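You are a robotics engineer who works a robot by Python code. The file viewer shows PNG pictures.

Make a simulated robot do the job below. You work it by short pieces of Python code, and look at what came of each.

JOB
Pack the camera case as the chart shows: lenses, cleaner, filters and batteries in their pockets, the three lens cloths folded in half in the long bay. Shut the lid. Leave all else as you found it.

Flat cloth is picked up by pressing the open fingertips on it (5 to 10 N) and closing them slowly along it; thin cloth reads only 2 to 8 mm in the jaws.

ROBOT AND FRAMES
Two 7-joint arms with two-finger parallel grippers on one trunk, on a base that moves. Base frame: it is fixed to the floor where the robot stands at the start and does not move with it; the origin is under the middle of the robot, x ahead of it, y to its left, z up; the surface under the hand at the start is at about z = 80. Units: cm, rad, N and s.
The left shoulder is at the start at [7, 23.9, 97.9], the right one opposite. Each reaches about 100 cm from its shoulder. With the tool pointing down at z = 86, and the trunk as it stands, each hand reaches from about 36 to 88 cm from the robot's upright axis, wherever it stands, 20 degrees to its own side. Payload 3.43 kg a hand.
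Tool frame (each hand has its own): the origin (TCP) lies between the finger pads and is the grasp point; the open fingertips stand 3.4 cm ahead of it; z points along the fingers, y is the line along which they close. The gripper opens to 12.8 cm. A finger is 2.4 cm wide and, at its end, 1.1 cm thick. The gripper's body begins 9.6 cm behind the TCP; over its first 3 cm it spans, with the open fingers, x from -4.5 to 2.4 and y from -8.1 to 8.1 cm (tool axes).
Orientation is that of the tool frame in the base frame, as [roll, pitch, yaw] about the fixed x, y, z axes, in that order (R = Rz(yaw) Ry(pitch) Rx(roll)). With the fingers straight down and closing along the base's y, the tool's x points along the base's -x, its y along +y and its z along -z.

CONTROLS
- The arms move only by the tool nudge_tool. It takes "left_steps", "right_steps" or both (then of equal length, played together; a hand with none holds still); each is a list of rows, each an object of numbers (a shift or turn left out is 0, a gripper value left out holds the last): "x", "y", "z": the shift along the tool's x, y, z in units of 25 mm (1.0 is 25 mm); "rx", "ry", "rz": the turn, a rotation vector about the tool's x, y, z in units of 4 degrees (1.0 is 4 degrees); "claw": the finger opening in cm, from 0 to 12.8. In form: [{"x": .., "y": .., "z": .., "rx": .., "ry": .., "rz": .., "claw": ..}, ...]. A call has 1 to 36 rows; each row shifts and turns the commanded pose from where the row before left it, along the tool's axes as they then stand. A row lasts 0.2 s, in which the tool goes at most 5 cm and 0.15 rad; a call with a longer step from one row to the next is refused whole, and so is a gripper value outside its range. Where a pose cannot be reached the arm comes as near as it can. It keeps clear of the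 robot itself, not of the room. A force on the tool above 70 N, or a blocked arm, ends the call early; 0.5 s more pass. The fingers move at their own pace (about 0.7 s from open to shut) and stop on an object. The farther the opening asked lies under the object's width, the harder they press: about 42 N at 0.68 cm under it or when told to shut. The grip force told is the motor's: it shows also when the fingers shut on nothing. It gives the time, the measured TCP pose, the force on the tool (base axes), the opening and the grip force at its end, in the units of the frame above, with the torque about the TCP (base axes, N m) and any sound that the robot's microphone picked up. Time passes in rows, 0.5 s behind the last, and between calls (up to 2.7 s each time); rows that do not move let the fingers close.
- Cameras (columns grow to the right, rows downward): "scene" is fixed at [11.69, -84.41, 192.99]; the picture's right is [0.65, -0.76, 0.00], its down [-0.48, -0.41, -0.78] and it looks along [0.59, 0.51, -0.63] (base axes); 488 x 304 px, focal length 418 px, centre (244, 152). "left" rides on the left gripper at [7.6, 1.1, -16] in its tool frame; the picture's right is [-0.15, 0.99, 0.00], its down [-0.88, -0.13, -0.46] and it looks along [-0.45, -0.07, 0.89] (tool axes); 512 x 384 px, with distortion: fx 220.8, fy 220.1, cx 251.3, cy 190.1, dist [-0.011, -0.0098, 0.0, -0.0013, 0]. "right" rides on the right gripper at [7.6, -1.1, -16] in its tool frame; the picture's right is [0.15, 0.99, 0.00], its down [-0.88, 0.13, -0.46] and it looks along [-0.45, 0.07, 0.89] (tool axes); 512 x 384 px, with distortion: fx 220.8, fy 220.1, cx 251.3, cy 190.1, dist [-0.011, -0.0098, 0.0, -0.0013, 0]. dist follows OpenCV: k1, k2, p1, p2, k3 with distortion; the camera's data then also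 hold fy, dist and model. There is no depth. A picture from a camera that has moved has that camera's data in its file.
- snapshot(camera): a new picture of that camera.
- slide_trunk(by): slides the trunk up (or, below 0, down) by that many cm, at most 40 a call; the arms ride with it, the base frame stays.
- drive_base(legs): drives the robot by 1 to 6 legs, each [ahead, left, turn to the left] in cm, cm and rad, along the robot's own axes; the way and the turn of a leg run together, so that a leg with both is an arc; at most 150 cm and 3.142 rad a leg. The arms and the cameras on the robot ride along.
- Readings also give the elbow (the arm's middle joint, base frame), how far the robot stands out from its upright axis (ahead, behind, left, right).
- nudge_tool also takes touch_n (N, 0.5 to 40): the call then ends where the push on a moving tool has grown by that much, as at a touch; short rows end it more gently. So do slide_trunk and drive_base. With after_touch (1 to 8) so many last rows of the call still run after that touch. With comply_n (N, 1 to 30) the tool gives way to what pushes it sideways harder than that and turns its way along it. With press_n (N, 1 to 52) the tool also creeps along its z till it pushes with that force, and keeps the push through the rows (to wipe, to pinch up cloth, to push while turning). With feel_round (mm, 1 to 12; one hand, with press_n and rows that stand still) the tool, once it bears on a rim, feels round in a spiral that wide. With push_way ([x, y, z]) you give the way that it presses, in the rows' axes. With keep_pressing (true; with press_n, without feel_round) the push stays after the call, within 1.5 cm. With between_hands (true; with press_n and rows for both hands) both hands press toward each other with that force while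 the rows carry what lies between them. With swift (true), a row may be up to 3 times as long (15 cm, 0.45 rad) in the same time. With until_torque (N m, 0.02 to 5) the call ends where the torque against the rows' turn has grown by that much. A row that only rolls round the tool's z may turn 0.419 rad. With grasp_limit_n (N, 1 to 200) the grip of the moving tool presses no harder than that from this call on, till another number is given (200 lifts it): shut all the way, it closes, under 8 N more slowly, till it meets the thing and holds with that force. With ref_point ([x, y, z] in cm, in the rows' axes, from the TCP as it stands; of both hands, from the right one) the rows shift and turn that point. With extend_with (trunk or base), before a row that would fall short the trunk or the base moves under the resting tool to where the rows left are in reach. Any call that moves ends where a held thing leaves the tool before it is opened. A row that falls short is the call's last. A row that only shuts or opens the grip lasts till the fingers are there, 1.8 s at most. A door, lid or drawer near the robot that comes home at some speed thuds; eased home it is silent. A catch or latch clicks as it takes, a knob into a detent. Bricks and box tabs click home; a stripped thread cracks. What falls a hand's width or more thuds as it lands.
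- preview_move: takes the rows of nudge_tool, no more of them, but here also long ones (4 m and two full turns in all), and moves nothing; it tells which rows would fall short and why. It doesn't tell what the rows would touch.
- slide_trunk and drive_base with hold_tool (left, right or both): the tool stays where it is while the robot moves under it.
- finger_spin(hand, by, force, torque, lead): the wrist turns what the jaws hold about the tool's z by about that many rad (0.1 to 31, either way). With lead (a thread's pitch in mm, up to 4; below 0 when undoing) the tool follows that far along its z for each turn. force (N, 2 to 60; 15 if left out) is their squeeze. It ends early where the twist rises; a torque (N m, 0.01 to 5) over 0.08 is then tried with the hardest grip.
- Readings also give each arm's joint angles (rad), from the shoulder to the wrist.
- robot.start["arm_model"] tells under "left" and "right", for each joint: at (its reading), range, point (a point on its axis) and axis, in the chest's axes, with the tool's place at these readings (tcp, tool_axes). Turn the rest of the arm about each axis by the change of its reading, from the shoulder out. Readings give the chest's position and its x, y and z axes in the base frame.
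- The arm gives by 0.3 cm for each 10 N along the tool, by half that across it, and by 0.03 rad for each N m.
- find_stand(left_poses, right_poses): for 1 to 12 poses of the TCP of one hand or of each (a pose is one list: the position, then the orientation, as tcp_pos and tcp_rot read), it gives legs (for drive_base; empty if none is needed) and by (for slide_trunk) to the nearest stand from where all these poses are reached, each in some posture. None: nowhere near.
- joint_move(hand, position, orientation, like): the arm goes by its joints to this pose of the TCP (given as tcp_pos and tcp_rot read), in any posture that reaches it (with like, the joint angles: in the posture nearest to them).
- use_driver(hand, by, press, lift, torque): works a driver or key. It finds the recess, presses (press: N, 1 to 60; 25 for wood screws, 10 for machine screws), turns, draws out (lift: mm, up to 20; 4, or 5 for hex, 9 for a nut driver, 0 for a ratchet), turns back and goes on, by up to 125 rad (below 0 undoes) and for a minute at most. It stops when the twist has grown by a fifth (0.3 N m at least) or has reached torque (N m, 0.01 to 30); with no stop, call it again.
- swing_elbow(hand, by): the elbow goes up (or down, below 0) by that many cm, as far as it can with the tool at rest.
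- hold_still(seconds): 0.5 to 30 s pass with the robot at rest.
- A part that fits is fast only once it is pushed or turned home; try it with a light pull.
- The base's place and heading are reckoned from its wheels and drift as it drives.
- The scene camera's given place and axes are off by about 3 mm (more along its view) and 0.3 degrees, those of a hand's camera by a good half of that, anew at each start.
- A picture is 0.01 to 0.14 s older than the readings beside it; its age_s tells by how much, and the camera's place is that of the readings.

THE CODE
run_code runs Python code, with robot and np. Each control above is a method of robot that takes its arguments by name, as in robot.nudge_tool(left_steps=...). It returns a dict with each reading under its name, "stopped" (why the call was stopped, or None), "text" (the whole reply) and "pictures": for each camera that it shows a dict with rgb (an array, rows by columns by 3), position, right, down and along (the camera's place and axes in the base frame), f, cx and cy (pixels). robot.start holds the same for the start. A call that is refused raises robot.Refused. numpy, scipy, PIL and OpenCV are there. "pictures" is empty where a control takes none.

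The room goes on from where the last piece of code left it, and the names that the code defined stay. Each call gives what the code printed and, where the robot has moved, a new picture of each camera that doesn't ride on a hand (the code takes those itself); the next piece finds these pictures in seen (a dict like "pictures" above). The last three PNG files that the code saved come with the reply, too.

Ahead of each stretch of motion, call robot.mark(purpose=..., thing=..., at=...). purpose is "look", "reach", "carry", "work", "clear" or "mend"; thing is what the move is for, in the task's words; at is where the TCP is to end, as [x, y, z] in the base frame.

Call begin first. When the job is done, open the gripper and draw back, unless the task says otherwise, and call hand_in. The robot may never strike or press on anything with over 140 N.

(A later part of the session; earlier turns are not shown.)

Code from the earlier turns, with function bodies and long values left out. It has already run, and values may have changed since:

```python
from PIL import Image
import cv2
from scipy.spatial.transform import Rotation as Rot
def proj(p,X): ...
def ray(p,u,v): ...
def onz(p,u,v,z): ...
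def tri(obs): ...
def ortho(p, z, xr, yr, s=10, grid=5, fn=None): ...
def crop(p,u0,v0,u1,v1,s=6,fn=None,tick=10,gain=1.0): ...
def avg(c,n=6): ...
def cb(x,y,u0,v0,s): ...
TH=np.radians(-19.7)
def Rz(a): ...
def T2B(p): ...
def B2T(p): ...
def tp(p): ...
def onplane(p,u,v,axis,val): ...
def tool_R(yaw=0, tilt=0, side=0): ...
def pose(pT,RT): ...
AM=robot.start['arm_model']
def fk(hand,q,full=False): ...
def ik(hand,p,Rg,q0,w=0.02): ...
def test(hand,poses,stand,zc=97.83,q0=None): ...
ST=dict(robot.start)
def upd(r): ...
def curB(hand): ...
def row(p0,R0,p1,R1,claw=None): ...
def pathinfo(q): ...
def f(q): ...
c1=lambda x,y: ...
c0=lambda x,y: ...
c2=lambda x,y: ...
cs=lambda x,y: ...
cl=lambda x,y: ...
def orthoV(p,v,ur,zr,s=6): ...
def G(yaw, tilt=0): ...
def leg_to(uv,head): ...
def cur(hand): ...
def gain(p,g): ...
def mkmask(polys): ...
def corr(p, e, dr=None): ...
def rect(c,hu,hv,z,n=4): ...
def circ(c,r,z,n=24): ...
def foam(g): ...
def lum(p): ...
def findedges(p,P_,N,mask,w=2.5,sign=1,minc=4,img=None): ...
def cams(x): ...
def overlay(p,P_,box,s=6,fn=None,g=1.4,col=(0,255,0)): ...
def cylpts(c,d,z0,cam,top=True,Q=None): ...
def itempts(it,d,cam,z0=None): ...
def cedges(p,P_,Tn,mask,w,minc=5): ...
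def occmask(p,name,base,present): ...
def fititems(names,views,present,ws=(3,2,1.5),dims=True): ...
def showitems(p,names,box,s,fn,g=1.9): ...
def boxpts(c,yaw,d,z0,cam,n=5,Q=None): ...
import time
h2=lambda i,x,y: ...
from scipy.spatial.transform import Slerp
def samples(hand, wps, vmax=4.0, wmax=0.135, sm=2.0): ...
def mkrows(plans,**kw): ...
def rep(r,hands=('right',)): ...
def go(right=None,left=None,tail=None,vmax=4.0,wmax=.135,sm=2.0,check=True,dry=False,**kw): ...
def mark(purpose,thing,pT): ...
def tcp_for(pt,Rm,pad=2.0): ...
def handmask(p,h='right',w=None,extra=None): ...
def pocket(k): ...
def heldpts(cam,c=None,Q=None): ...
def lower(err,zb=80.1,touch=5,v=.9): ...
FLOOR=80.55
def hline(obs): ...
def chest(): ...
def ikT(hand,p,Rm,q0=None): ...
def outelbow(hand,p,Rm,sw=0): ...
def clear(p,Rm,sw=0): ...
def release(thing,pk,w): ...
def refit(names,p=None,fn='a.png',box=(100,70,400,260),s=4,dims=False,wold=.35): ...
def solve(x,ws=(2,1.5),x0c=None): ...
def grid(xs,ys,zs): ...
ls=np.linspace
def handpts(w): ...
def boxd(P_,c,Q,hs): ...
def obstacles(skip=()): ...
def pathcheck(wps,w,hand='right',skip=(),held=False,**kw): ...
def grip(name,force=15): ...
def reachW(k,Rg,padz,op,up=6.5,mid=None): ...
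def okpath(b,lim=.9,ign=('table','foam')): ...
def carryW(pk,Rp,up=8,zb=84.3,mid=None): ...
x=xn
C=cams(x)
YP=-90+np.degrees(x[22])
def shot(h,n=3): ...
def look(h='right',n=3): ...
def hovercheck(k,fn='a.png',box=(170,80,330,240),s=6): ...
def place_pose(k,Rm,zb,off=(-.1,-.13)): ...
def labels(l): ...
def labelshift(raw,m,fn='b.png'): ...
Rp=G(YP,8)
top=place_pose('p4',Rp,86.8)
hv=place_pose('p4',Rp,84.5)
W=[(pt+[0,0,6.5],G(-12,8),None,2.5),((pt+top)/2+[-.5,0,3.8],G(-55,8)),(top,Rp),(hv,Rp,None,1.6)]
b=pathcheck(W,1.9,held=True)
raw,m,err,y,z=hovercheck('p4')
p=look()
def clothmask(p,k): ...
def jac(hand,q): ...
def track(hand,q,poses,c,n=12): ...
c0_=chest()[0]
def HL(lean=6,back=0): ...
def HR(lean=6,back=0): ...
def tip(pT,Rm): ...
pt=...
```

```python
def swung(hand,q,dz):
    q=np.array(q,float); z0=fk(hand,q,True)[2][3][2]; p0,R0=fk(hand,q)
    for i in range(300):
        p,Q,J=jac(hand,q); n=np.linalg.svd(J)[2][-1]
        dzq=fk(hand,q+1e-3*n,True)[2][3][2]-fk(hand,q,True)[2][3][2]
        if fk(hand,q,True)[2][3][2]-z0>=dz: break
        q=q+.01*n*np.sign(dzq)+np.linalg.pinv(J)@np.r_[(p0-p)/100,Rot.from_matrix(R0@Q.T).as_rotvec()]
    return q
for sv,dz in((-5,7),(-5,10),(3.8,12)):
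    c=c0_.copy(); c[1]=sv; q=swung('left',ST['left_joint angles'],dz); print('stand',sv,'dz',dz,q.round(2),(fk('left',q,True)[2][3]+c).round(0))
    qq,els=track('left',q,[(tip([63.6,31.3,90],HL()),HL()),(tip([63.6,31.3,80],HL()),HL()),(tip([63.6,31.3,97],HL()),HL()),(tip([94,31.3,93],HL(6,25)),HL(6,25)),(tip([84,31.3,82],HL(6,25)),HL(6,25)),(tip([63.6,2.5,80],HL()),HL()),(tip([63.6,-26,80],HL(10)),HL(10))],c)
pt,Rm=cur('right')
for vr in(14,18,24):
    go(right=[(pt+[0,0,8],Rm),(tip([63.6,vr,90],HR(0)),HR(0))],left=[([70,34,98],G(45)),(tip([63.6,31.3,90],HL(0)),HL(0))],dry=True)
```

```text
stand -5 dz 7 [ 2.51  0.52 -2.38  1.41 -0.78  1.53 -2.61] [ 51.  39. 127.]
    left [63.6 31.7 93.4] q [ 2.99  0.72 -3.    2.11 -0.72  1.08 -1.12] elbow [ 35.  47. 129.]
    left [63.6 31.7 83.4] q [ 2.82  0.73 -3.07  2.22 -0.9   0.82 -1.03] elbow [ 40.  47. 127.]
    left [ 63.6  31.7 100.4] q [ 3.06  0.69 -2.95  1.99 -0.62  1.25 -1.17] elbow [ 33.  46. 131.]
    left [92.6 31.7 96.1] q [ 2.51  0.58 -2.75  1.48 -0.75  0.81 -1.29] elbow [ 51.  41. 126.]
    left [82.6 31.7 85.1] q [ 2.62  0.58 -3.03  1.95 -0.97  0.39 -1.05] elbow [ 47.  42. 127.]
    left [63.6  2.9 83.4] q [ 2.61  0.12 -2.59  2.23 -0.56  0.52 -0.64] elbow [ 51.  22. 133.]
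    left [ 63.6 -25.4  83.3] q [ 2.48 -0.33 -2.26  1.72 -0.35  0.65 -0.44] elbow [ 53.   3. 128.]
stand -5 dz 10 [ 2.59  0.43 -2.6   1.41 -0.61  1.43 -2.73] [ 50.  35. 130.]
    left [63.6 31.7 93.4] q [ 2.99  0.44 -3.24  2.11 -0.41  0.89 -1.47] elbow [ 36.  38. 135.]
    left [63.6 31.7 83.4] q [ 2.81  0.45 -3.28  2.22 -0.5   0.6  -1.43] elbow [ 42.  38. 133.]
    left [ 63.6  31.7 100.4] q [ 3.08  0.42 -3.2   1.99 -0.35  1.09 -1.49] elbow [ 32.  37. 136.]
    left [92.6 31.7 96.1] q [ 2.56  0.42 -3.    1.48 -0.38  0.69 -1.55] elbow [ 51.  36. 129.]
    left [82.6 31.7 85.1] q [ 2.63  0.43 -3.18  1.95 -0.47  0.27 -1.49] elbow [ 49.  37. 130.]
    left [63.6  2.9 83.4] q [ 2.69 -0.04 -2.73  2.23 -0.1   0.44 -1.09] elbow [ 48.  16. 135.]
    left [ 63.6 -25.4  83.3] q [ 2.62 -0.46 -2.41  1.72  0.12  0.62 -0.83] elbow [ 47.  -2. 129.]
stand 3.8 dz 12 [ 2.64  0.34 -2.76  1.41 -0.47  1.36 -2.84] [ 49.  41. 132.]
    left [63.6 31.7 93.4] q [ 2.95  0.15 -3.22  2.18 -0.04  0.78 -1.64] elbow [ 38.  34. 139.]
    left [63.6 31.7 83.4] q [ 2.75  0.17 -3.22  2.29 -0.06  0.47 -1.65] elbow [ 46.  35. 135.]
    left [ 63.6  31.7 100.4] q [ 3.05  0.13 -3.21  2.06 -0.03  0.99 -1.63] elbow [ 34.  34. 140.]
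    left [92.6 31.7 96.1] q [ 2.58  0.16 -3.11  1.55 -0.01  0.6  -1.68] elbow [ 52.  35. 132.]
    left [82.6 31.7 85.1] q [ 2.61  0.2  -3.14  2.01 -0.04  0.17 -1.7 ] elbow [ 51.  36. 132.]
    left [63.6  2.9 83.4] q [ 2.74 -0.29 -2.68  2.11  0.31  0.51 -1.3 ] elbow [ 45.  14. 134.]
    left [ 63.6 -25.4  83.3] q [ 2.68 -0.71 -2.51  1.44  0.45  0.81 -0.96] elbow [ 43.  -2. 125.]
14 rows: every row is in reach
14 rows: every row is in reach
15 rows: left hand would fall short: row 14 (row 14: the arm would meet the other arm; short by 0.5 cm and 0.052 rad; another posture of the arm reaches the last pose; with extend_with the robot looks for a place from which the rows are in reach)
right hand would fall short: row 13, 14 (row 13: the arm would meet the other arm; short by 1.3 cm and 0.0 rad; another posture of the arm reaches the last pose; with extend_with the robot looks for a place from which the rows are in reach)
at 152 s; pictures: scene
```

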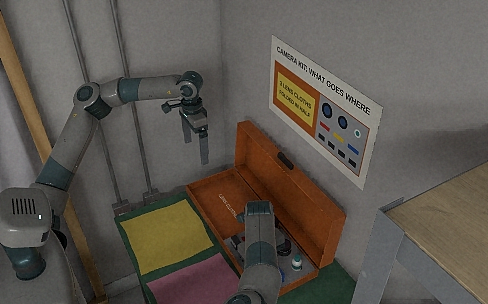

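```python
print('frame corner (face/side)',hline([(C[4],*cb(1050,326,300,0,5)),(C[4],*cb(600,333,300,0,5)),(C[0],*cb(97,5,0,60,4)),(C[0],*cb(300,600,0,60,4))]))
print('frame near edge',hline([(C[4],*cb(1050,172,300,0,5)),(C[1],*cb(720,664,330,0,4)),(C[0],*cb(15,25,0,60,4)),(C[0],*cb(250,620,0,60,4))]))
print('frame at wall',hline([(C[4],*cb(1050,378,300,0,5)),(C[1],*cb(720,732,330,0,4))]))
print('conduit',hline([(C[4],*cb(1000,953,300,0,5)),(C[1],*cb(600,952,330,0,4)),(C[0],*cb(333,20,0,60,4))]))
def lim_track(hand,q,poses,c,n=10):
    lo_,hi_=np.array(AM[hand]['range']).T; lo_=lo_+.07; hi_=hi_-.07
    q=np.array(q,float); els=[]; worst=0
    for pg,Rg_ in poses:
        p0,R0=fk(hand,q); sl=Slerp([0,1],Rot.from_matrix([R0,Rg_]))
        for s in ls(0,1,n+1)[1:]:
            for it in range(3):
                p,Q,J=jac(hand,q); e=np.r_[(p0+(np.array(pg)-c-p0)*s-p)/100,Rot.from_matrix(sl(s).as_matrix()@Q.T).as_rotvec()]
                d=np.linalg.pinv(J)@e; bad=((q+d<lo_)|(q+d>hi_))
                if bad.any():
                    d0=np.where(bad,np.clip(q+d,lo_,hi_)-q,0); J2=J*(~bad); d=d0+np.linalg.pinv(J2,1e-2)@(e-J@d0)
                q=np.clip(q+d,lo_,hi_)
            els.append(fk(hand,q,True)[2][3]+c)
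        err=np.linalg.norm(fk(hand,q)[0]+c-pg); print('   ',hand,np.round(pg,0),'q',q.round(2),'elbow',els[-1].round(0),'err %.1f'%err)
    return q,np.array(els)
for sv in(-8,-11):
    c=c0_.copy(); c[1]=sv; q=swung('left',ST['left_joint angles'],4); print('stand',sv)
    qq,els=lim_track('left',q,[(tip([63.6,31.3,90],HL(4)),HL(4)),(tip([63.6,31.3,80],HL(4)),HL(4)),(tip([65,31.3,97],HL(4)),HL(4)),(tip([94,31.3,93],HL(4,25)),HL(4,25)),(tip([84,31.3,82],HL(4,25)),HL(4,25)),(tip([63.6,2.5,80],HL()),HL()),(tip([63.6,-26,80],HL(10)),HL(10))],c)
    print('  max v',els[:,1].max().round(1))
    qq,els=lim_track('right',ST['right_joint angles'],[(tip([63.6,10.3,80],HR(8)),HR(8)),(tip([94,10.3,93],HR(8,25)),HR(8,25)),(tip([84,10.3,82],HR(8,25)),HR(8,25)),(tip([63.6,-18.6,90],HR()),HR()),(tip([63.6,-18.6,80],HR()),HR()),(tip([63.6,-18.6,98],HR()),HR()),(tip([70,10,98],HR()),HR()),(tip([63.6,-47,90],HR(0)),HR(0)),(tip([63.6,-47,80],HR(0)),HR(0))],c)
    print('  nearest to upright',np.hypot(np.maximum(67.9-els[:,0],0),np.maximum(els[:,1]+55.4,0)).min().round(1))
```

```text
frame corner (face/side) (array([39.1, 55.4]), array([ 0.09, -0.07,  0.49, -0.51]))
frame near edge (array([33.7, 59. ]), array([-0.05,  0.11,  0.05, -0.1 ]))
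frame at wall (array([35. , 79.1]), array([0., 0.]))
conduit (array([56.1, 64.5]), array([-0.28, -0.22,  0.5 ]))
stand -8
    left [64. 32. 93.] q [ 2.77  1.11 -2.5   2.08 -1.04  1.51 -0.84] elbow [ 37.  54. 116.] err 0.0
    left [64. 32. 83.] q [ 2.57  1.2  -2.5   2.19 -1.24  1.38 -0.77] elbow [ 38.  55. 111.] err 0.0
    left [ 65.  32. 100.] q [ 2.75  1.05 -2.36  1.93 -0.95  1.65 -0.88] elbow [ 38.  52. 118.] err 0.0
    left [93. 32. 96.] q [ 2.32  0.81 -2.29  1.46 -1.21  1.1  -1.1 ] elbow [ 51.  45. 118.] err 0.0
    left [83. 32. 85.] q [ 2.39  1.02 -2.44  1.92 -1.5   0.95 -0.79] elbow [ 45.  52. 114.] err 0.0
    left [64.  3. 83.] q [ 2.32  0.5  -2.2   2.26 -1.12  0.93 -0.15] elbow [ 56.  34. 123.] err 0.0
    left [ 64. -25.  83.] q [ 2.2  -0.1  -1.97  1.8  -0.98  0.88  0.03] elbow [ 62.   9. 122.] err 0.0
  max v 55.3
    right [64. 10. 83.] q [ 2.03 -0.06 -1.8   1.77 -1.17  1.11  0.15] elbow [ 65. -26. 116.] err 0.0
    right [93. 10. 96.] q [ 2.04 -0.16 -1.84  0.99 -1.32  1.23 -0.46] elbow [ 64. -22. 116.] err 0.0
    right [83. 10. 85.] q [ 2.05 -0.09 -1.95  1.51 -1.5   1.05  0.01] elbow [ 65. -25. 116.] err 0.0
    right [ 64. -19.  93.] q [ 2.25  0.62 -1.83  2.15 -1.    1.32 -0.16] elbow [ 56. -54. 120.] err 0.0
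    right [ 64. -19.  83.] q [ 2.11  0.6  -1.94  2.26 -1.24  1.16 -0.05] elbow [ 59. -54. 116.] err 0.0
    right [ 64. -19. 101.] q [ 2.35  0.61 -1.76  2.02 -0.86  1.45 -0.23] elbow [ 54. -54. 123.] err 0.0
    right [ 70.  10. 101.] q [ 2.24 -0.08 -1.73  1.34 -0.84  1.44 -0.22] elbow [ 60. -25. 124.] err 0.0
    right [ 64. -47.  93.] q [ 2.36  1.2  -1.96  2.11 -1.15  1.74 -0.68] elbow [ 40. -71. 110.] err 0.0
    right [ 64. -47.  83.] q [ 2.22  1.26 -2.05  2.21 -1.33  1.57 -0.66] elbow [ 40. -72. 106.] err 0.0
  nearest to upright 9.1
stand -11
    left [64. 32. 93.] q [ 2.78  1.18 -2.5   2.04 -1.07  1.58 -0.89] elbow [ 36.  52. 114.] err 0.0
    left [64. 32. 83.] q [ 2.59  1.27 -2.5   2.15 -1.26  1.45 -0.84] elbow [ 37.  53. 109.] err 0.0
    left [ 65.  32. 100.] q [ 2.76  1.11 -2.36  1.89 -0.99  1.7  -0.93] elbow [ 37.  50. 117.] err 0.0
    left [93. 32. 96.] q [ 2.32  0.85 -2.28  1.42 -1.2   1.12 -1.16] elbow [ 50.  43. 117.] err 0.0
    left [83. 32. 85.] q [ 2.38  1.08 -2.43  1.88 -1.49  0.98 -0.88] elbow [ 44.  50. 112.] err 0.0
    left [64.  3. 83.] q [ 2.33  0.58 -2.22  2.28 -1.14  0.97 -0.2 ] elbow [ 55.  34. 122.] err 0.0
    left [ 64. -25.  83.] q [ 2.2  -0.03 -1.99  1.87 -1.01  0.87  0.04] elbow [ 62.   9. 122.] err 0.0
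  max v 53.4
    right [64. 10. 83.] q [ 2.02 -0.13 -1.79  1.69 -1.15  1.13  0.14] elbow [ 65. -26. 116.] err 0.0
    right [93. 10. 96.] q [ 2.02 -0.24 -1.84  0.87 -1.31  1.25 -0.5 ] elbow [ 64. -21. 115.] err 0.0
    right [83. 10. 85.] q [ 2.04 -0.16 -1.95  1.43 -1.47  1.06 -0.01] elbow [ 65. -25. 116.] err 0.0
    right [ 64. -19.  93.] q [ 2.24  0.55 -1.81  2.13 -1.    1.3  -0.11] elbow [ 57. -54. 121.] err 0.0
    right [ 64. -19.  83.] q [ 2.11  0.53 -1.93  2.23 -1.23  1.14 -0.  ] elbow [ 60. -54. 117.] err 0.0
    right [ 64. -19. 101.] q [ 2.33  0.54 -1.74  1.99 -0.86  1.44 -0.19] elbow [ 55. -54. 124.] err 0.0
    right [ 70.  10. 101.] q [ 2.23 -0.15 -1.72  1.25 -0.85  1.46 -0.22] elbow [ 60. -25. 123.] err 0.0
    right [ 64. -47.  93.] q [ 2.34  1.14 -1.94  2.14 -1.13  1.7  -0.61] elbow [ 42. -73. 111.] err 0.0
    right [ 64. -47.  83.] q [ 2.19  1.19 -2.03  2.25 -1.32  1.53 -0.57] elbow [ 43. -74. 107.] err 0.0
  nearest to upright 7.2
at 152 s; pictures: none, as the robot has not moved
```

```python
Sn=corr(tp(avg('scene',4)),x[12:18],x[18:21])
c,Q=chest(); pts=fk('left',ST['left_joint angles'],True)[2]@Q.T+c
ring=lambda o,r:o+r*(np.cos(ls(0,6.28,50))[:,None]*Sn['right']+np.sin(ls(0,6.28,50))[:,None]*Sn['down'])
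overlay(Sn,np.vstack([ring(pts[3],5),ring(pts[3],8),ring(pts[5],5),ring(pts[1],7)]+[grid([u],[59],ls(20,140,60)) for u in(33.7,38.7)]),(0,40,240,280),5,'a.png',1.5)
def selfmotion(hand,pc,Rg_,q0):
    lo_,hi_=np.array(AM[hand]['range']).T
    q,e=np.array(q0,float),0
    for it in range(40):
        p,Q,J=jac(hand,q); e=np.r_[(pc-p)/100,Rot.from_matrix(Rg_@Q.T).as_rotvec()]
        if np.linalg.norm(e)<1e-4: break
        d=np.linalg.pinv(J,1e-3)@e; q=q+d*min(1,.4/np.abs(d).max())
    else: return []
    out=[]
    for sg in(1,-1):
        qq=q.copy(); prev=None
        for i in range(14):
            p,Q,J=jac(hand,qq); n=np.linalg.svd(J)[2][-1]; n=n*(sg*np.sign(n[2]) if prev is None else np.sign(n@prev)); prev=n
            qq=qq+np.linalg.pinv(J)@np.r_[(pc-p)/100,Rot.from_matrix(Rg_@Q.T).as_rotvec()]
            if ((qq>lo_+.07)&(qq<hi_-.07)).all(): out.append((qq.copy(),fk(hand,qq,True)[2][3]))
            qq=qq+.16*n
    return out
t0=time.time()
for su,sv,zc in[(20,-8,97.6),(20,-14,97.6),(20,-14,112),(20,-8,122),(20,-8,137),(20,-2,137),(20,4,140)]:
    c=np.array([su,sv,zc]); print('stand',c)
    for nm,hand,pT,Rg_ in[('Lyel','left',[63.6,31.3,80],HL(4)),('Lyel up','left',[65,31.3,96],HL(4)),('Llay','left',[84,31.3,82],HL(4,25)),('Rbay','right',[94,10.4,93],HR(8,25)),('Lblue','left',[63.6,-26,80],HL(10))]:
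        o=selfmotion(hand,tip(pT,Rg_)-c,Rg_,[2.1-(zc-97)*.02,.7,-1.9,1.8,-1.2,1.3,-.5])
        if not o: print('  ',nm,'none'); continue
        o.sort(key=lambda a:a[0][2]); print('  ',nm,'up',(o[0][1]+c).round(0),o[0][0][[1,2,5]].round(2),'down',(o[-1][1]+c).round(0),o[-1][0][[1,2,5]].round(2))
print(time.time()-t0)
```

```text
stand [20.  -8.  97.6]
   Lyel up [ 38.  56. 109.] [ 1.23 -2.39  1.43] down [42. 56. 94.] [ 1.25 -0.84  1.89]
   Lyel up up [ 37.  51. 120.] [ 1.02 -2.49  1.57] down [ 43.  54. 108.] [ 1.17 -1.54  1.93]
   Llay up [ 45.  51. 115.] [ 1.   -2.49  0.92] down [51. 49. 86.] [ 0.93 -0.5   1.86]
   Rbay up [ 59. -17. 122.] [-0.3  -2.38  0.95] down [ 67. -16.  98.] [-0.33 -0.68  1.87]
   Lblue up [ 51.   0. 129.] [-0.32 -2.34  0.59] down [68.  8. 90.] [-0.13 -1.1   1.93]
stand [ 20.  -14.   97.6]
   Lyel up [ 35.  51. 106.] [ 1.35 -2.4   1.55] down [38. 51. 93.] [ 1.32 -0.61  1.94]
   Lyel up up [ 36.  48. 115.] [ 1.15 -2.39  1.73] down [ 39.  50. 109.] [ 1.25 -1.79  1.93]
   Llay up [ 42.  47. 112.] [ 1.1  -2.49  0.97] down [48. 46. 87.] [ 1.02 -0.47  1.79]
   Rbay none
   Lblue up [ 48.  -5. 132.] [-0.3  -2.47  0.52] down [69.  8. 90.] [ 0.01 -1.09  1.93]
stand [ 20 -14 112]
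   Lyel up [ 37.  52. 116.] [ 1.37 -2.43  1.25] down [ 35.  51. 103.] [ 1.33 -0.54  1.65]
   Lyel up up [ 36.  51. 122.] [ 1.3  -2.4   1.54] down [ 39.  51. 110.] [ 1.33 -0.85  1.91]
   Llay up [ 45.  48. 119.] [ 1.15 -2.38  0.79] down [43. 46. 96.] [ 1.03 -0.46  1.52]
   Rbay up [ 65. -21. 123.] [-0.33 -2.06  1.02] down [ 66. -21. 108.] [-0.32 -1.09  1.56]
   Lblue up [ 59.  -5. 136.] [-0.32 -2.48  0.27] down [65.  9. 92.] [ 0.05 -1.19  1.88]
stand [ 20  -8 122]
   Lyel up [ 45.  55. 125.] [ 1.17 -2.45  0.96] down [ 37.  54. 104.] [ 1.12 -0.55  1.64]
   Lyel up up [ 41.  55. 131.] [ 1.22 -2.42  1.26] down [ 42.  54. 110.] [ 1.14 -0.53  1.92]
   Llay up [ 52.  50. 127.] [ 0.97 -2.47  0.6 ] down [43. 48. 98.] [ 0.87 -0.47  1.45]
   Rbay up [ 65. -16. 134.] [-0.32 -2.45  0.65] down [ 64. -19. 105.] [-0.25 -0.85  1.64]
   Lblue up [ 66.   1. 132.] [-0.31 -2.35  0.52] down [56.  8. 92.] [-0.12 -1.1   1.92]
stand [ 20  -8 137]
   Lyel up [ 51.  51. 132.] [ 1.02 -2.39  0.7 ] down [ 34.  49. 110.] [ 0.91 -0.5   1.5 ]
   Lyel up up [ 46.  54. 141.] [ 1.15 -2.44  0.97] down [ 38.  52. 117.] [ 1.04 -0.44  1.76]
   Llay up [ 57.  47. 133.] [ 0.84 -2.44  0.42] down [ 40.  42. 106.] [ 0.69 -0.39  1.23]
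   Rbay up [ 67. -16. 136.] [-0.32 -2.43  0.63] down [ 61. -20. 115.] [-0.23 -1.    1.34]
   Lblue up [ 67.   2. 131.] [-0.28 -2.39  0.61] down [ 46.   7. 100.] [-0.15 -0.97  1.71]
stand [ 20  -2 137]
   Lyel up [ 54.  54. 132.] [ 0.9  -2.39  0.73] down [ 35.  52. 107.] [ 0.8  -0.54  1.59]
   Lyel up up [ 51.  57. 142.] [ 1.01 -2.43  0.92] down [ 41.  54. 113.] [ 0.89 -0.48  1.88]
   Llay up [ 60.  49. 133.] [ 0.74 -2.45  0.51] down [ 41.  45. 104.] [ 0.6  -0.44  1.3 ]
   Rbay up [ 68. -15. 139.] [-0.2  -2.44  0.58] down [ 61. -18. 112.] [-0.11 -0.91  1.42]
   Lblue up [ 65.   6. 126.] [-0.31 -2.21  0.8 ] down [ 48.   8. 102.] [-0.26 -1.06  1.63]
stand [ 20   4 140]
   Lyel up [ 60.  54. 133.] [ 0.7  -2.47  0.66] down [ 36.  52. 106.] [ 0.65 -0.58  1.64]
   Lyel up up [ 57.  58. 144.] [ 0.84 -2.42  0.86] down [ 43.  57. 113.] [ 0.79 -0.63  1.87]
   Llay up [ 62.  51. 133.] [ 0.61 -2.44  0.56] down [ 42.  46. 104.] [ 0.47 -0.46  1.3 ]
   Rbay up [ 69. -14. 140.] [-0.08 -2.45  0.54] down [ 59. -17. 112.] [-0.01 -0.87  1.4 ]
   Lblue none
1.664323091506958
at 152 s; pictures: a.png
```

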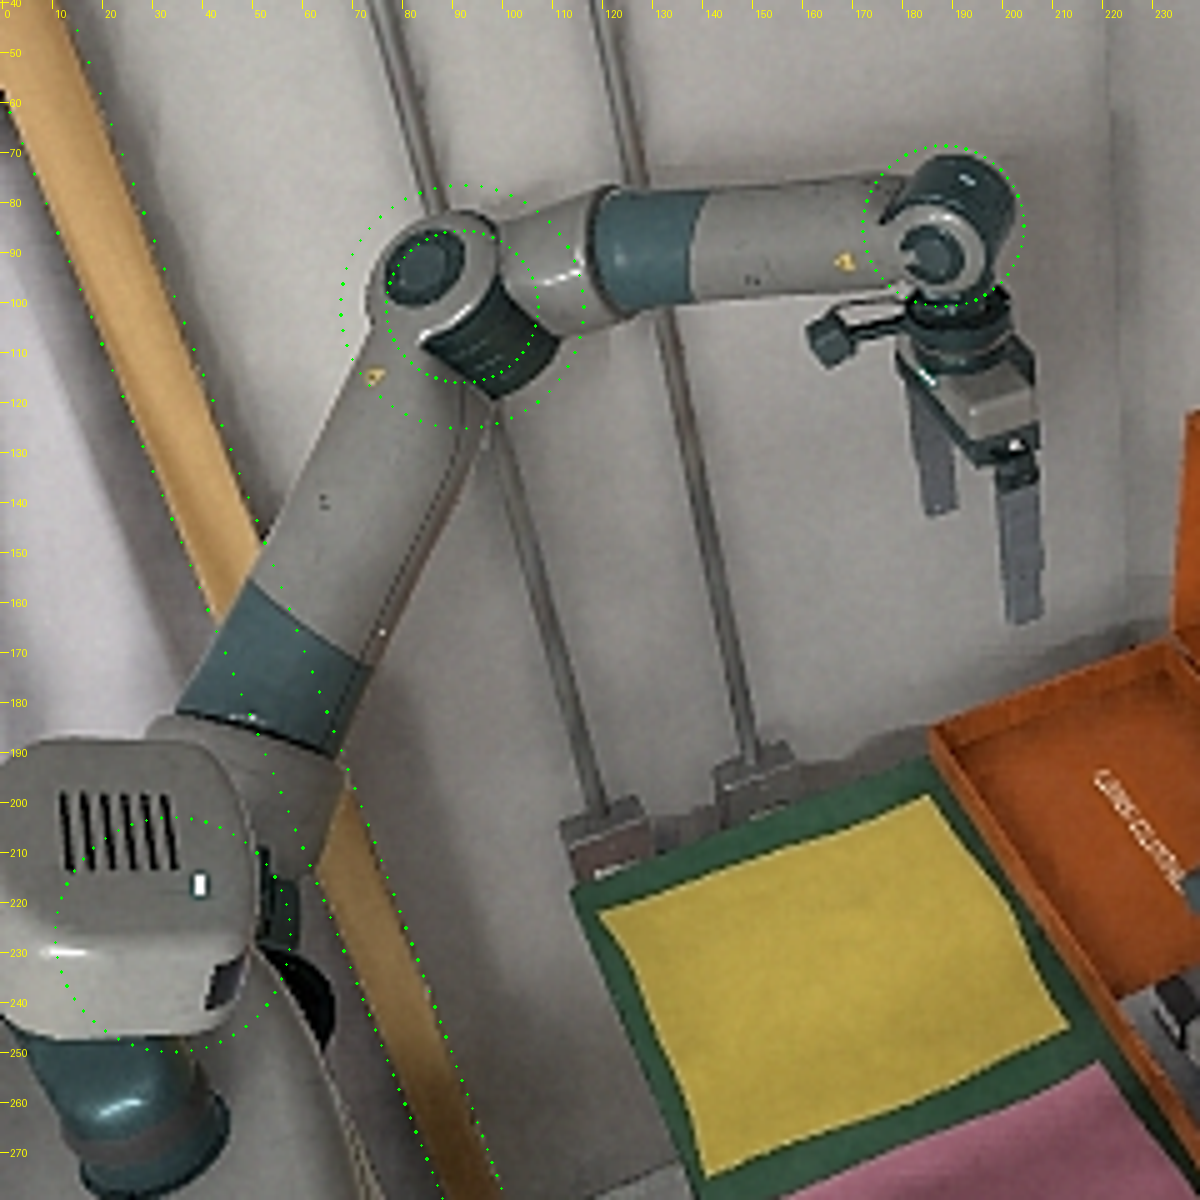

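```python
release('battery','p4',2.6)
DV=8.8
RL,RR=HL(4),HR(5)
hl=tip([63.6,2.5,89],RL); hr=tip([63.6,-18.7,89],RR); sh=np.array([0,DV,0])
pt,Rm=cur('right')
WR=[(pt+[0,0,7],Rm,None,2.5),([70,-11,95],RR,5.0),(hr+sh,RR,5.0)]
WL=[([70,20,98],G(55,-3),5.0),(hl+sh,RL,5.0)]
b=pathcheck(WR,2.6,skip=('A',)); b2=pathcheck(WL,12.8,hand='left')
qq,els=lim_track('left',ST['left_joint angles'],[(w[0],w[1]) for w in WL],chest()[0]); print(els[:,1].max())
assert okpath(b,ign=('table','foam','front')) and els[:,1].max()<53
robot.mark(purpose='reach',thing='pink lens cloth',at=[round(float(a),1) for a in T2B(hr)])
r=go(right=WR,left=WL)
lg=leg_to((19.9,-5),TH); print(lg)
r=upd(robot.drive_base(legs=[lg])); rep(r,('right','left')); print(B2T([*ST['robot x, y, heading'][:2],0]),ST['robot x, y, heading'])
pr=look('right'); pl=look('left')
a=np.array(ortho(pr,80.1,(44,84),(-30,14),s=14,grid=5)); b=np.array(ortho(pl,80.1,(44,84),(-30,14),s=14,grid=5)); Image.fromarray(np.hstack([b,a])).save('a.png')
crop(tp(avg('scene',3)),100,150,330,304,5,'b.png',gain=1.5)
```

```text
t 152.2 stopped: None []
  right [ 80.86 -14.8   87.25] w 2.64 g 0.0 F [-0.9 -1.3  0.1] elbow [ 61. -39. 116.] q [ 2.09  0.52 -1.99  1.7  -1.21  1.51 -0.52]
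  nearest: [('front', (0.2, np.float64(0.0))), ('foam', (0.9, np.float64(0.0))), ('blue', (1.4, np.float64(0.0))), ('rside', (2.0, np.float64(0.0))), ('B', (3.0, np.float64(0.08))), ('table', (3.7, np.float64(0.0))), ('yellow', (5.1, np.float64(0.02)))]
  nearest: [('table', (8.9, np.float64(0.98))), ('front', (10.4, np.float64(0.75))), ('foam', (13.0, np.float64(0.93))), ('C', (14.4, np.float64(1.0))), ('lside', (14.9, np.float64(0.32))), ('lidtop', (16.4, np.float64(0.0))), ('lidL', (16.4, np.float64(0.0)))]
    left [70 20 98] q [ 2.41  0.59 -2.05  1.9  -0.87  1.41 -1.11] elbow [ 53.  50. 124.] err 0.0
    left [64. 12. 92.] q [ 2.5   0.41 -2.16  2.13 -0.83  1.04 -0.3 ] elbow [ 52.  42. 129.] err 0.0
51.7090360747255
t 155.6 stopped: None []
  right [ 63.61 -10.22  92.36] w 5.05 g 0.1 F [ 0.5 -0.4  0.1] elbow [ 55. -45. 119.] q [ 2.25  0.69 -1.84  2.19 -1.03  1.35 -0.18]
  left [63.57 11.48 92.38] w 5.0 g 0.0 F [1.2 0.3 0. ] elbow [ 52.  42. 129.] q [ 2.51  0.41 -2.15  2.13 -0.83  1.04 -0.29]
[-0.044714294090980905, -8.780290508515272, -0.0028298626428828744]
t 157.2 stopped: None []
  right [ 63.51 -19.24  92.32] w 5.05 g 0.0 F [-0.5 -0.6  0.1] elbow [ 54. -54. 119.] q [ 2.25  0.69 -1.84  2.19 -1.03  1.35 -0.18]
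  left [63.57  2.5  92.4 ] w 5.0 g 0.0 F [ 0.9 -0.1 -0.2] elbow [ 52.  33. 129.] q [ 2.51  0.41 -2.15  2.13 -0.83  1.05 -0.3 ]
[19.46629011 -4.7670168   0.        ] [16.72, -11.05, -0.347]
  (told cam - mount [ 0.17  0.07 -0.02] )
  (told cam - mount [-0.17 -0.01  0.05] )
at 157 s; pictures: scene, a.png, b.png
```

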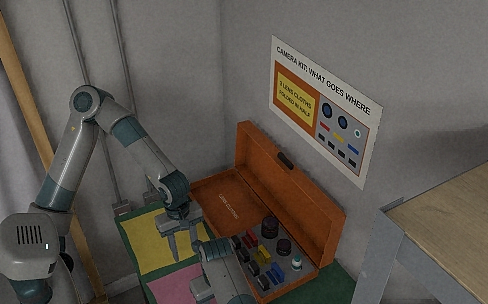

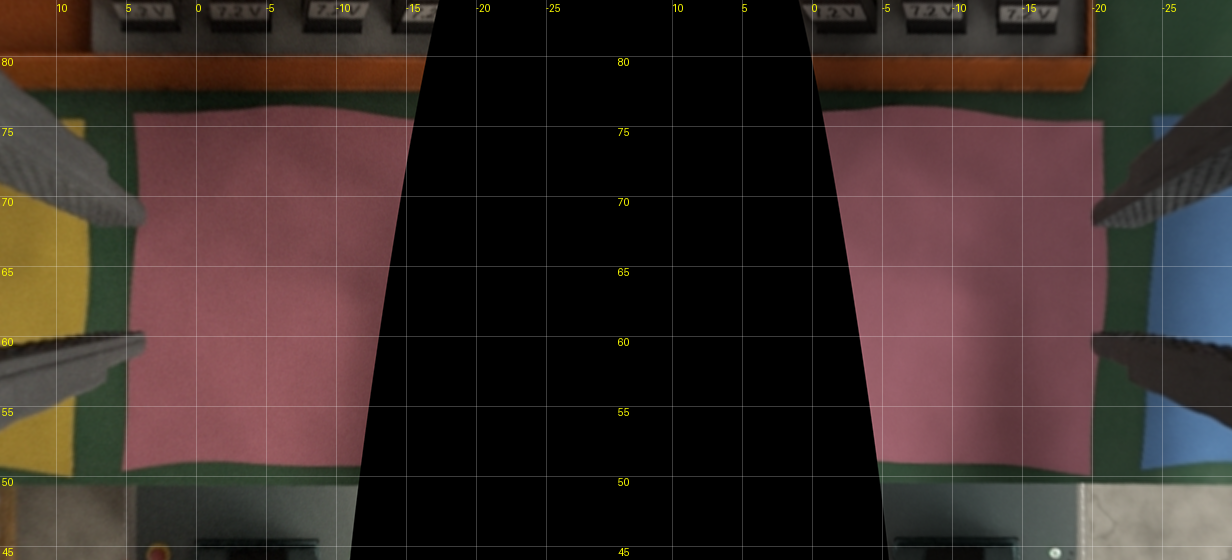

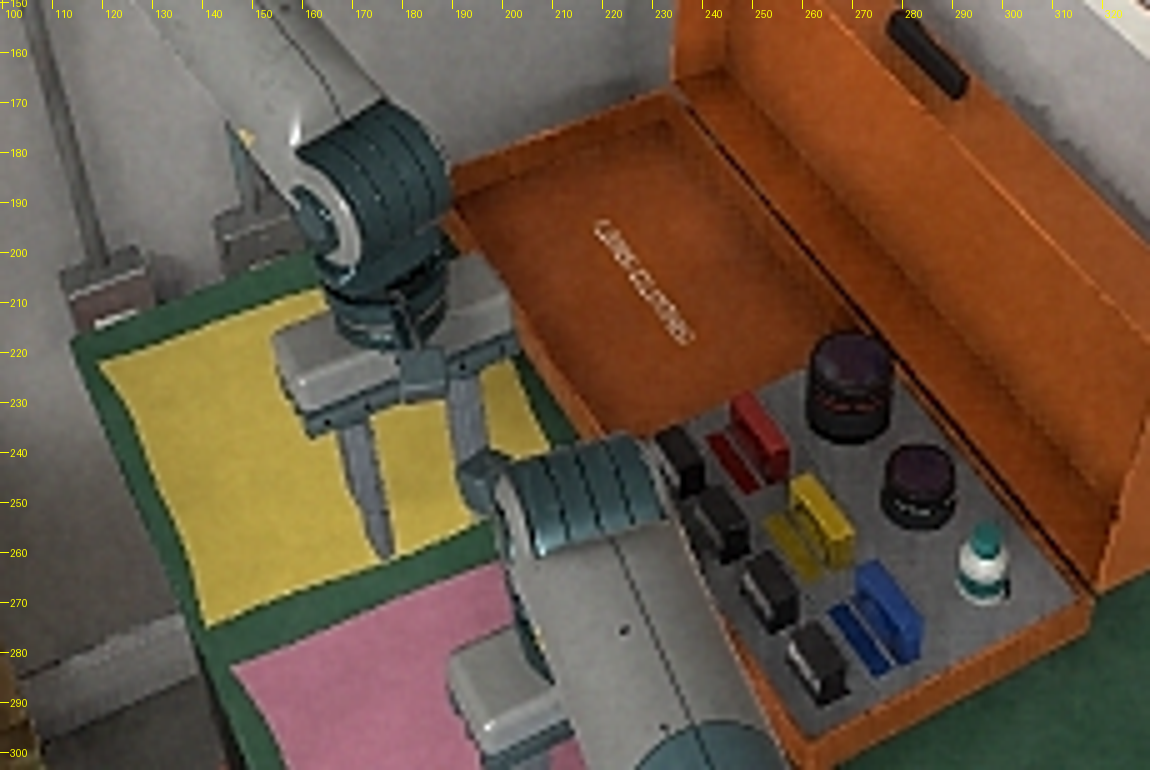

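```python
RL,RR=HL(1.5),HR(1.5)
gl=tip([63.45,2.3,80.6],RL); gr=tip([63.2,-18.9,80.6],RR)
mark('reach','pink lens cloth',gr)
r=go(right=[(gr+[0,0,2.5],RR,None,3),(gr,RR,None,1.2)],left=[(gl+[0,0,2.5],RL,None,3),(gl,RL,None,1.2)])
mark('work','pink lens cloth',gr-[0,0,.5])
rows=[{}]*6
r=upd(robot.nudge_tool(right_steps=[dict(x=0) for _ in rows],left_steps=[dict(x=0) for _ in rows],press_n=7,grasp_limit_n=200)); rep(r,('right','left')); print(r['text'][:600])
pr=look('right'); pl=look('left')
Image.fromarray(np.hstack([np.array(crop(pl,100,0,400,250,2,gain=1.4,tick=50)),np.array(crop(pr,100,0,400,250,2,gain=1.4,tick=50))])).save('a.png')
```

```text
t 159.0 stopped: None []
  right [ 63.2  -18.88  83.98] w 5.05 g 0.1 F [0.1 0.5 0.3] elbow [ 58. -52. 116.] q [ 2.14  0.63 -1.94  2.28 -1.22  1.25 -0.05]
  left [63.48  2.51 84.  ] w 5.0 g 0.0 F [ 0.5 -0.2  0.5] elbow [ 56.  30. 127.] q [ 2.42  0.32 -2.26  2.21 -1.    0.88 -0.17]
t 160.5 stopped: None []
  right [ 63.21 -18.84  83.57] w 5.05 g 0.1 F [ 0.  -1.8  8.9] elbow [ 58. -52. 116.] q [ 2.14  0.63 -1.94  2.28 -1.23  1.25 -0.05]
  left [63.44  2.47 83.58] w 5.0 g 0.1 F [0.3 0.7 8.2] elbow [ 56.  30. 127.] q [ 2.41  0.31 -2.26  2.21 -1.01  0.87 -0.16]
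clock: 160.5
left_tcp_pos: [60.56, -19.06, 83.58]
left_tcp_rot: [-3.142, -0.024, -1.916]
left_wrist_force: [0.5, 0.6, 8.2]
left_mean force: [0.42, 0.56, 4.55]
left_wrist_torque: [0.1, 0.02, 0.01]
left_width: 5.0
left_gripper_force: 0.1
left_joint angles: [2.407, 0.311, -2.264, 2.213, -1.011, 0.869, -0.161]
left_elbow: [62.8, 9.0, 127.0]
right_tcp_pos: [53.16, -39.05, 83.57]
right_tcp_rot: [3.14, -0.021, 1.225]
right_wrist_force: [-0.6, -1.7, 8.9]
right_mean force: [-0.4, -1.03, 4.65]
right_wrist_torque: [0.03, -0.05, 0.01]
right_width: 5.05
right_gripper_force: 0.1
right_joint angles: [2.138, 
  (told cam - mount [ 0.17  0.07 -0.02] )
  (told cam - mount [-0.14 -0.03  0.07] )
at 161 s; pictures: scene, a.png
```

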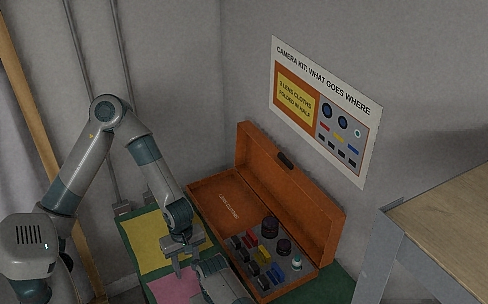

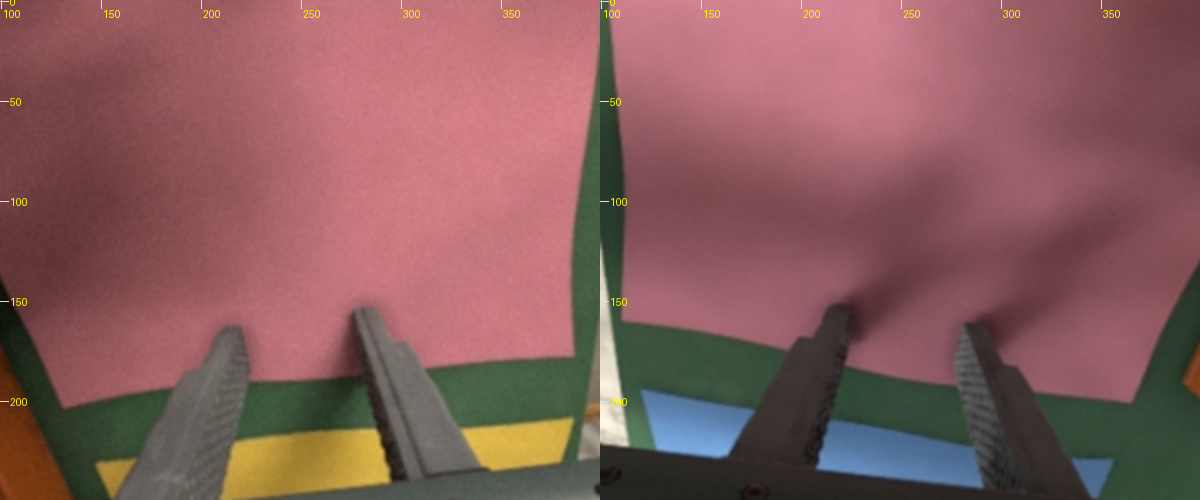

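```python
def both(fn='a.png',box=(60,0,440,250),s=2):
    pr=look('right'); pl=look('left')
    Image.fromarray(np.hstack([np.array(crop(pl,*box,s,gain=1.4,tick=50)),np.array(crop(pr,*box,s,gain=1.4,tick=50))])).save(fn); return pl,pr
cl_rows=[dict(claw=float(c)) for c in (4.5,4.0,3.5,3.0,2.5,2.0,1.6,1.2,0,0,0,0)]
r=upd(robot.nudge_tool(right_steps=cl_rows,left_steps=cl_rows,press_n=7,grasp_limit_n=200)); rep(r,('right','left'))
pl,pr=both()
```

```text
t 161.7 stopped: stopped in row 2 (left hand): the held thing left the tool; the commanded pose is now the measured one []
  right [ 63.2  -18.83  83.61] w 3.9 g 0.1 F [-0.2 -0.8  1. ] elbow [ 58. -52. 116.] q [ 2.14  0.62 -1.94  2.28 -1.23  1.25 -0.05]
  left [63.45  2.46 83.63] w 3.88 g 0.0 F [ 0.2 -0.   0.8] elbow [ 56.  30. 127.] q [ 2.41  0.31 -2.26  2.21 -1.01  0.87 -0.16]
  (told cam - mount [ 0.2   0.08 -0.02] )
  (told cam - mount [-0.14 -0.04  0.09] )
at 162 s; pictures: scene, a.png
```

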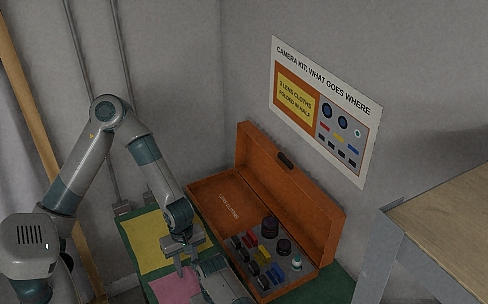

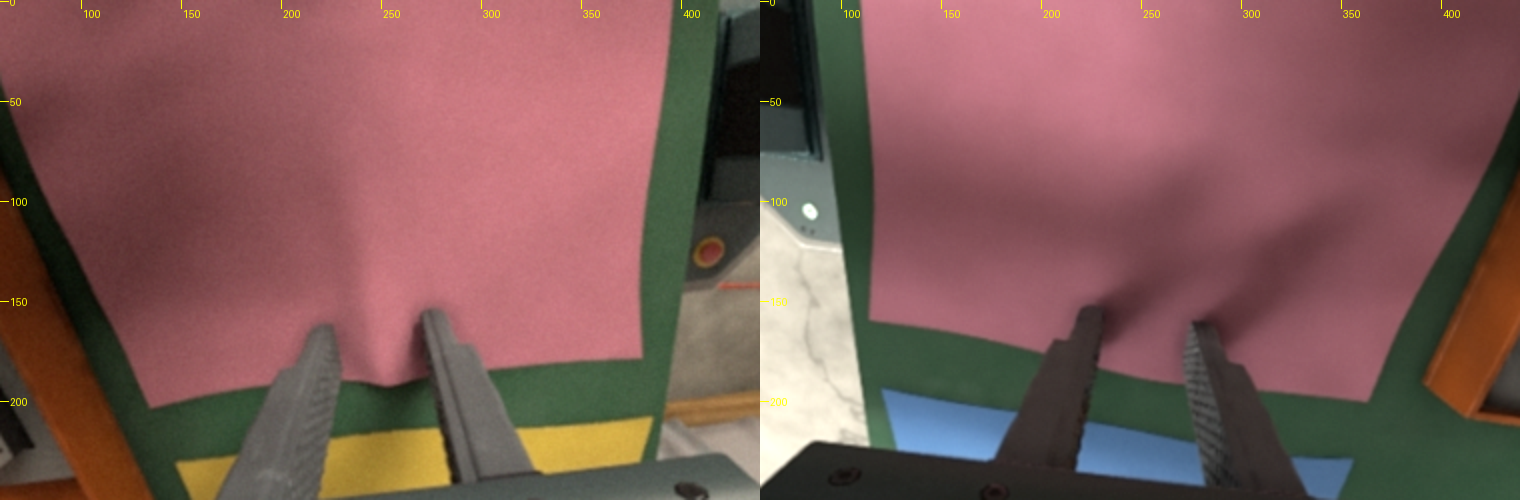

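```python
cl_rows=[dict(x=0)]*3+[dict(claw=0)]+[dict(x=0)]*8
r=upd(robot.nudge_tool(right_steps=cl_rows,left_steps=cl_rows,press_n=8,grasp_limit_n=30)); rep(r,('right','left'))
pl,pr=both()
```

```text
t 165.4 stopped: None []
  right [ 63.08 -18.78  83.57] w 0.25 g 26.1 F [-2.5 -0.5  8.4] elbow [ 58. -52. 116.] q [ 2.13  0.62 -1.94  2.28 -1.23  1.25 -0.04]
  left [63.43  2.41 83.58] w 0.25 g 25.6 F [ 0.4 -0.1  7.7] elbow [ 56.  29. 127.] q [ 2.4   0.3  -2.26  2.21 -1.01  0.88 -0.15]
  (told cam - mount [ 0.19  0.09 -0.01] )
  (told cam - mount [-0.13 -0.04  0.08] )
at 165 s; pictures: scene, a.png
```

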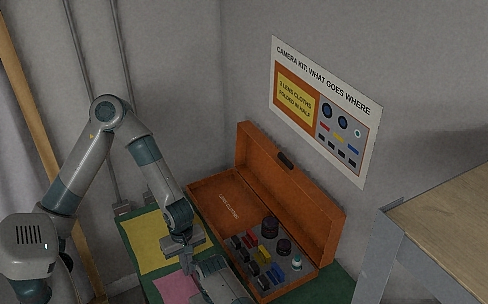

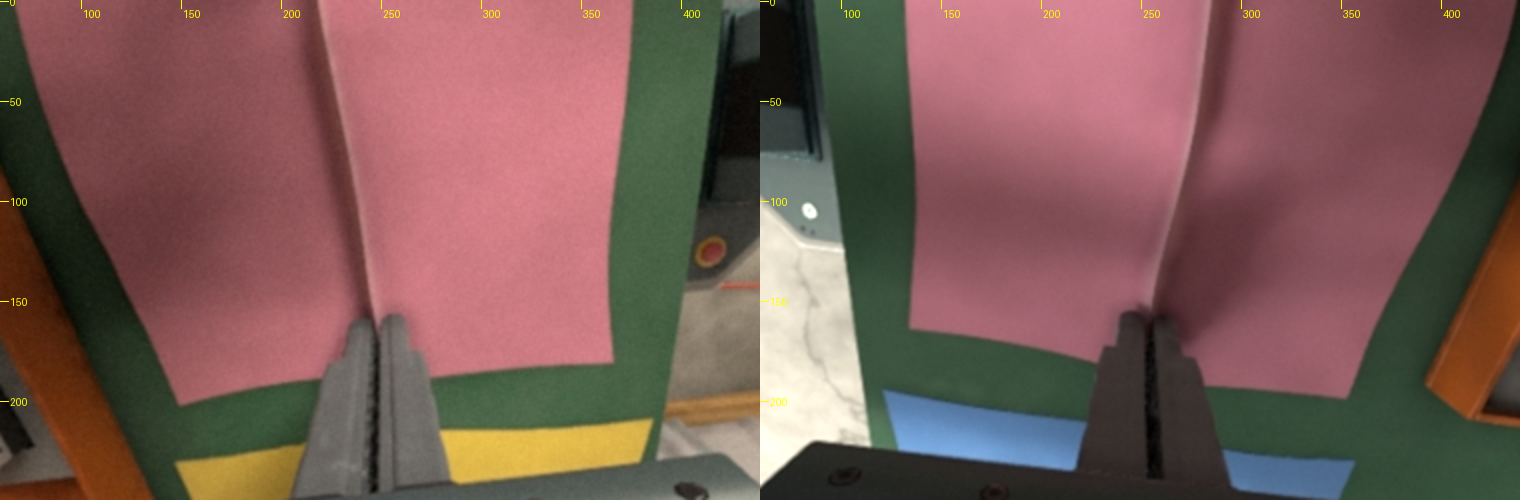

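```python
for nm,p,pts in(('L',pl,[(148.5,202),(365.5,180.5)]),('R',pr,[(134,163.5),(352.5,198)])):
    print(nm,[onz(p,*q,80.1).round(2) for q in pts])
def tips(h): p,Rm=cur(h); return p+3.4*Rm[:,2]
tl,tr=tips('left'),tips('right'); print(tl,tr)
HALF=(tl[1]-tr[1])/2-.08
def pair(path,ll=1.5,lr=1.5,half=None,claw=None):
    # path: (u,v,z of the middle between the fingertips, lean back in degrees, speed)
    half=HALF if half is None else half; WL=[];WR=[]
    for w in path:
        c_=w[5] if len(w)>5 else claw
        RL_,RR_=HL(ll,w[3]),HR(lr,w[3])
        WL.append((tip([w[0],w[1]+half,w[2]],RL_),RL_,c_,w[4])); WR.append((tip([w[0],w[1]-half,w[2]],RR_),RR_,c_,w[4]))
    return dict(left=WL,right=WR)
mid=(tl+tr)/2
mark('carry','pink lens cloth',tip([85,20.9-HALF,81.6],HR(1.5,25)))
r=go(**pair([(mid[0],mid[1],96.5,0,1.6)]))
pl,pr=both(box=(0,0,512,280),s=2); crop(tp(avg('scene',3)),100,150,330,304,5,'b.png',gain=1.5)
```

```text
L [array([74.18,  4.59, 80.1 ]), array([52.35,  5.28, 80.1 ])]
R [array([ 52.05, -19.93,  80.1 ]), array([ 73.84, -20.53,  80.1 ])]
[63.43461147  2.35508562 80.1804956 ] [ 63.08982946 -18.71941805  80.17061799]
t 168.5 stopped: None []
  right [ 63.39 -18.76  99.5 ] w 0.25 g 26.1 F [ 0.9 -0.7  0.2] elbow [ 53. -52. 123.] q [ 2.35  0.63 -1.78  2.06 -0.89  1.51 -0.22]
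  left [63.33  2.52 99.59] w 0.25 g 25.4 F [ 0.3 -0.8 -0.9] elbow [ 50.  33. 131.] q [ 2.58  0.41 -2.07  2.01 -0.71  1.25 -0.36]
  (told cam - mount [ 0.19  0.08 -0.03] )
  (told cam - mount [-0.13 -0.05  0.08] )
at 170 s; pictures: scene, b.png
```

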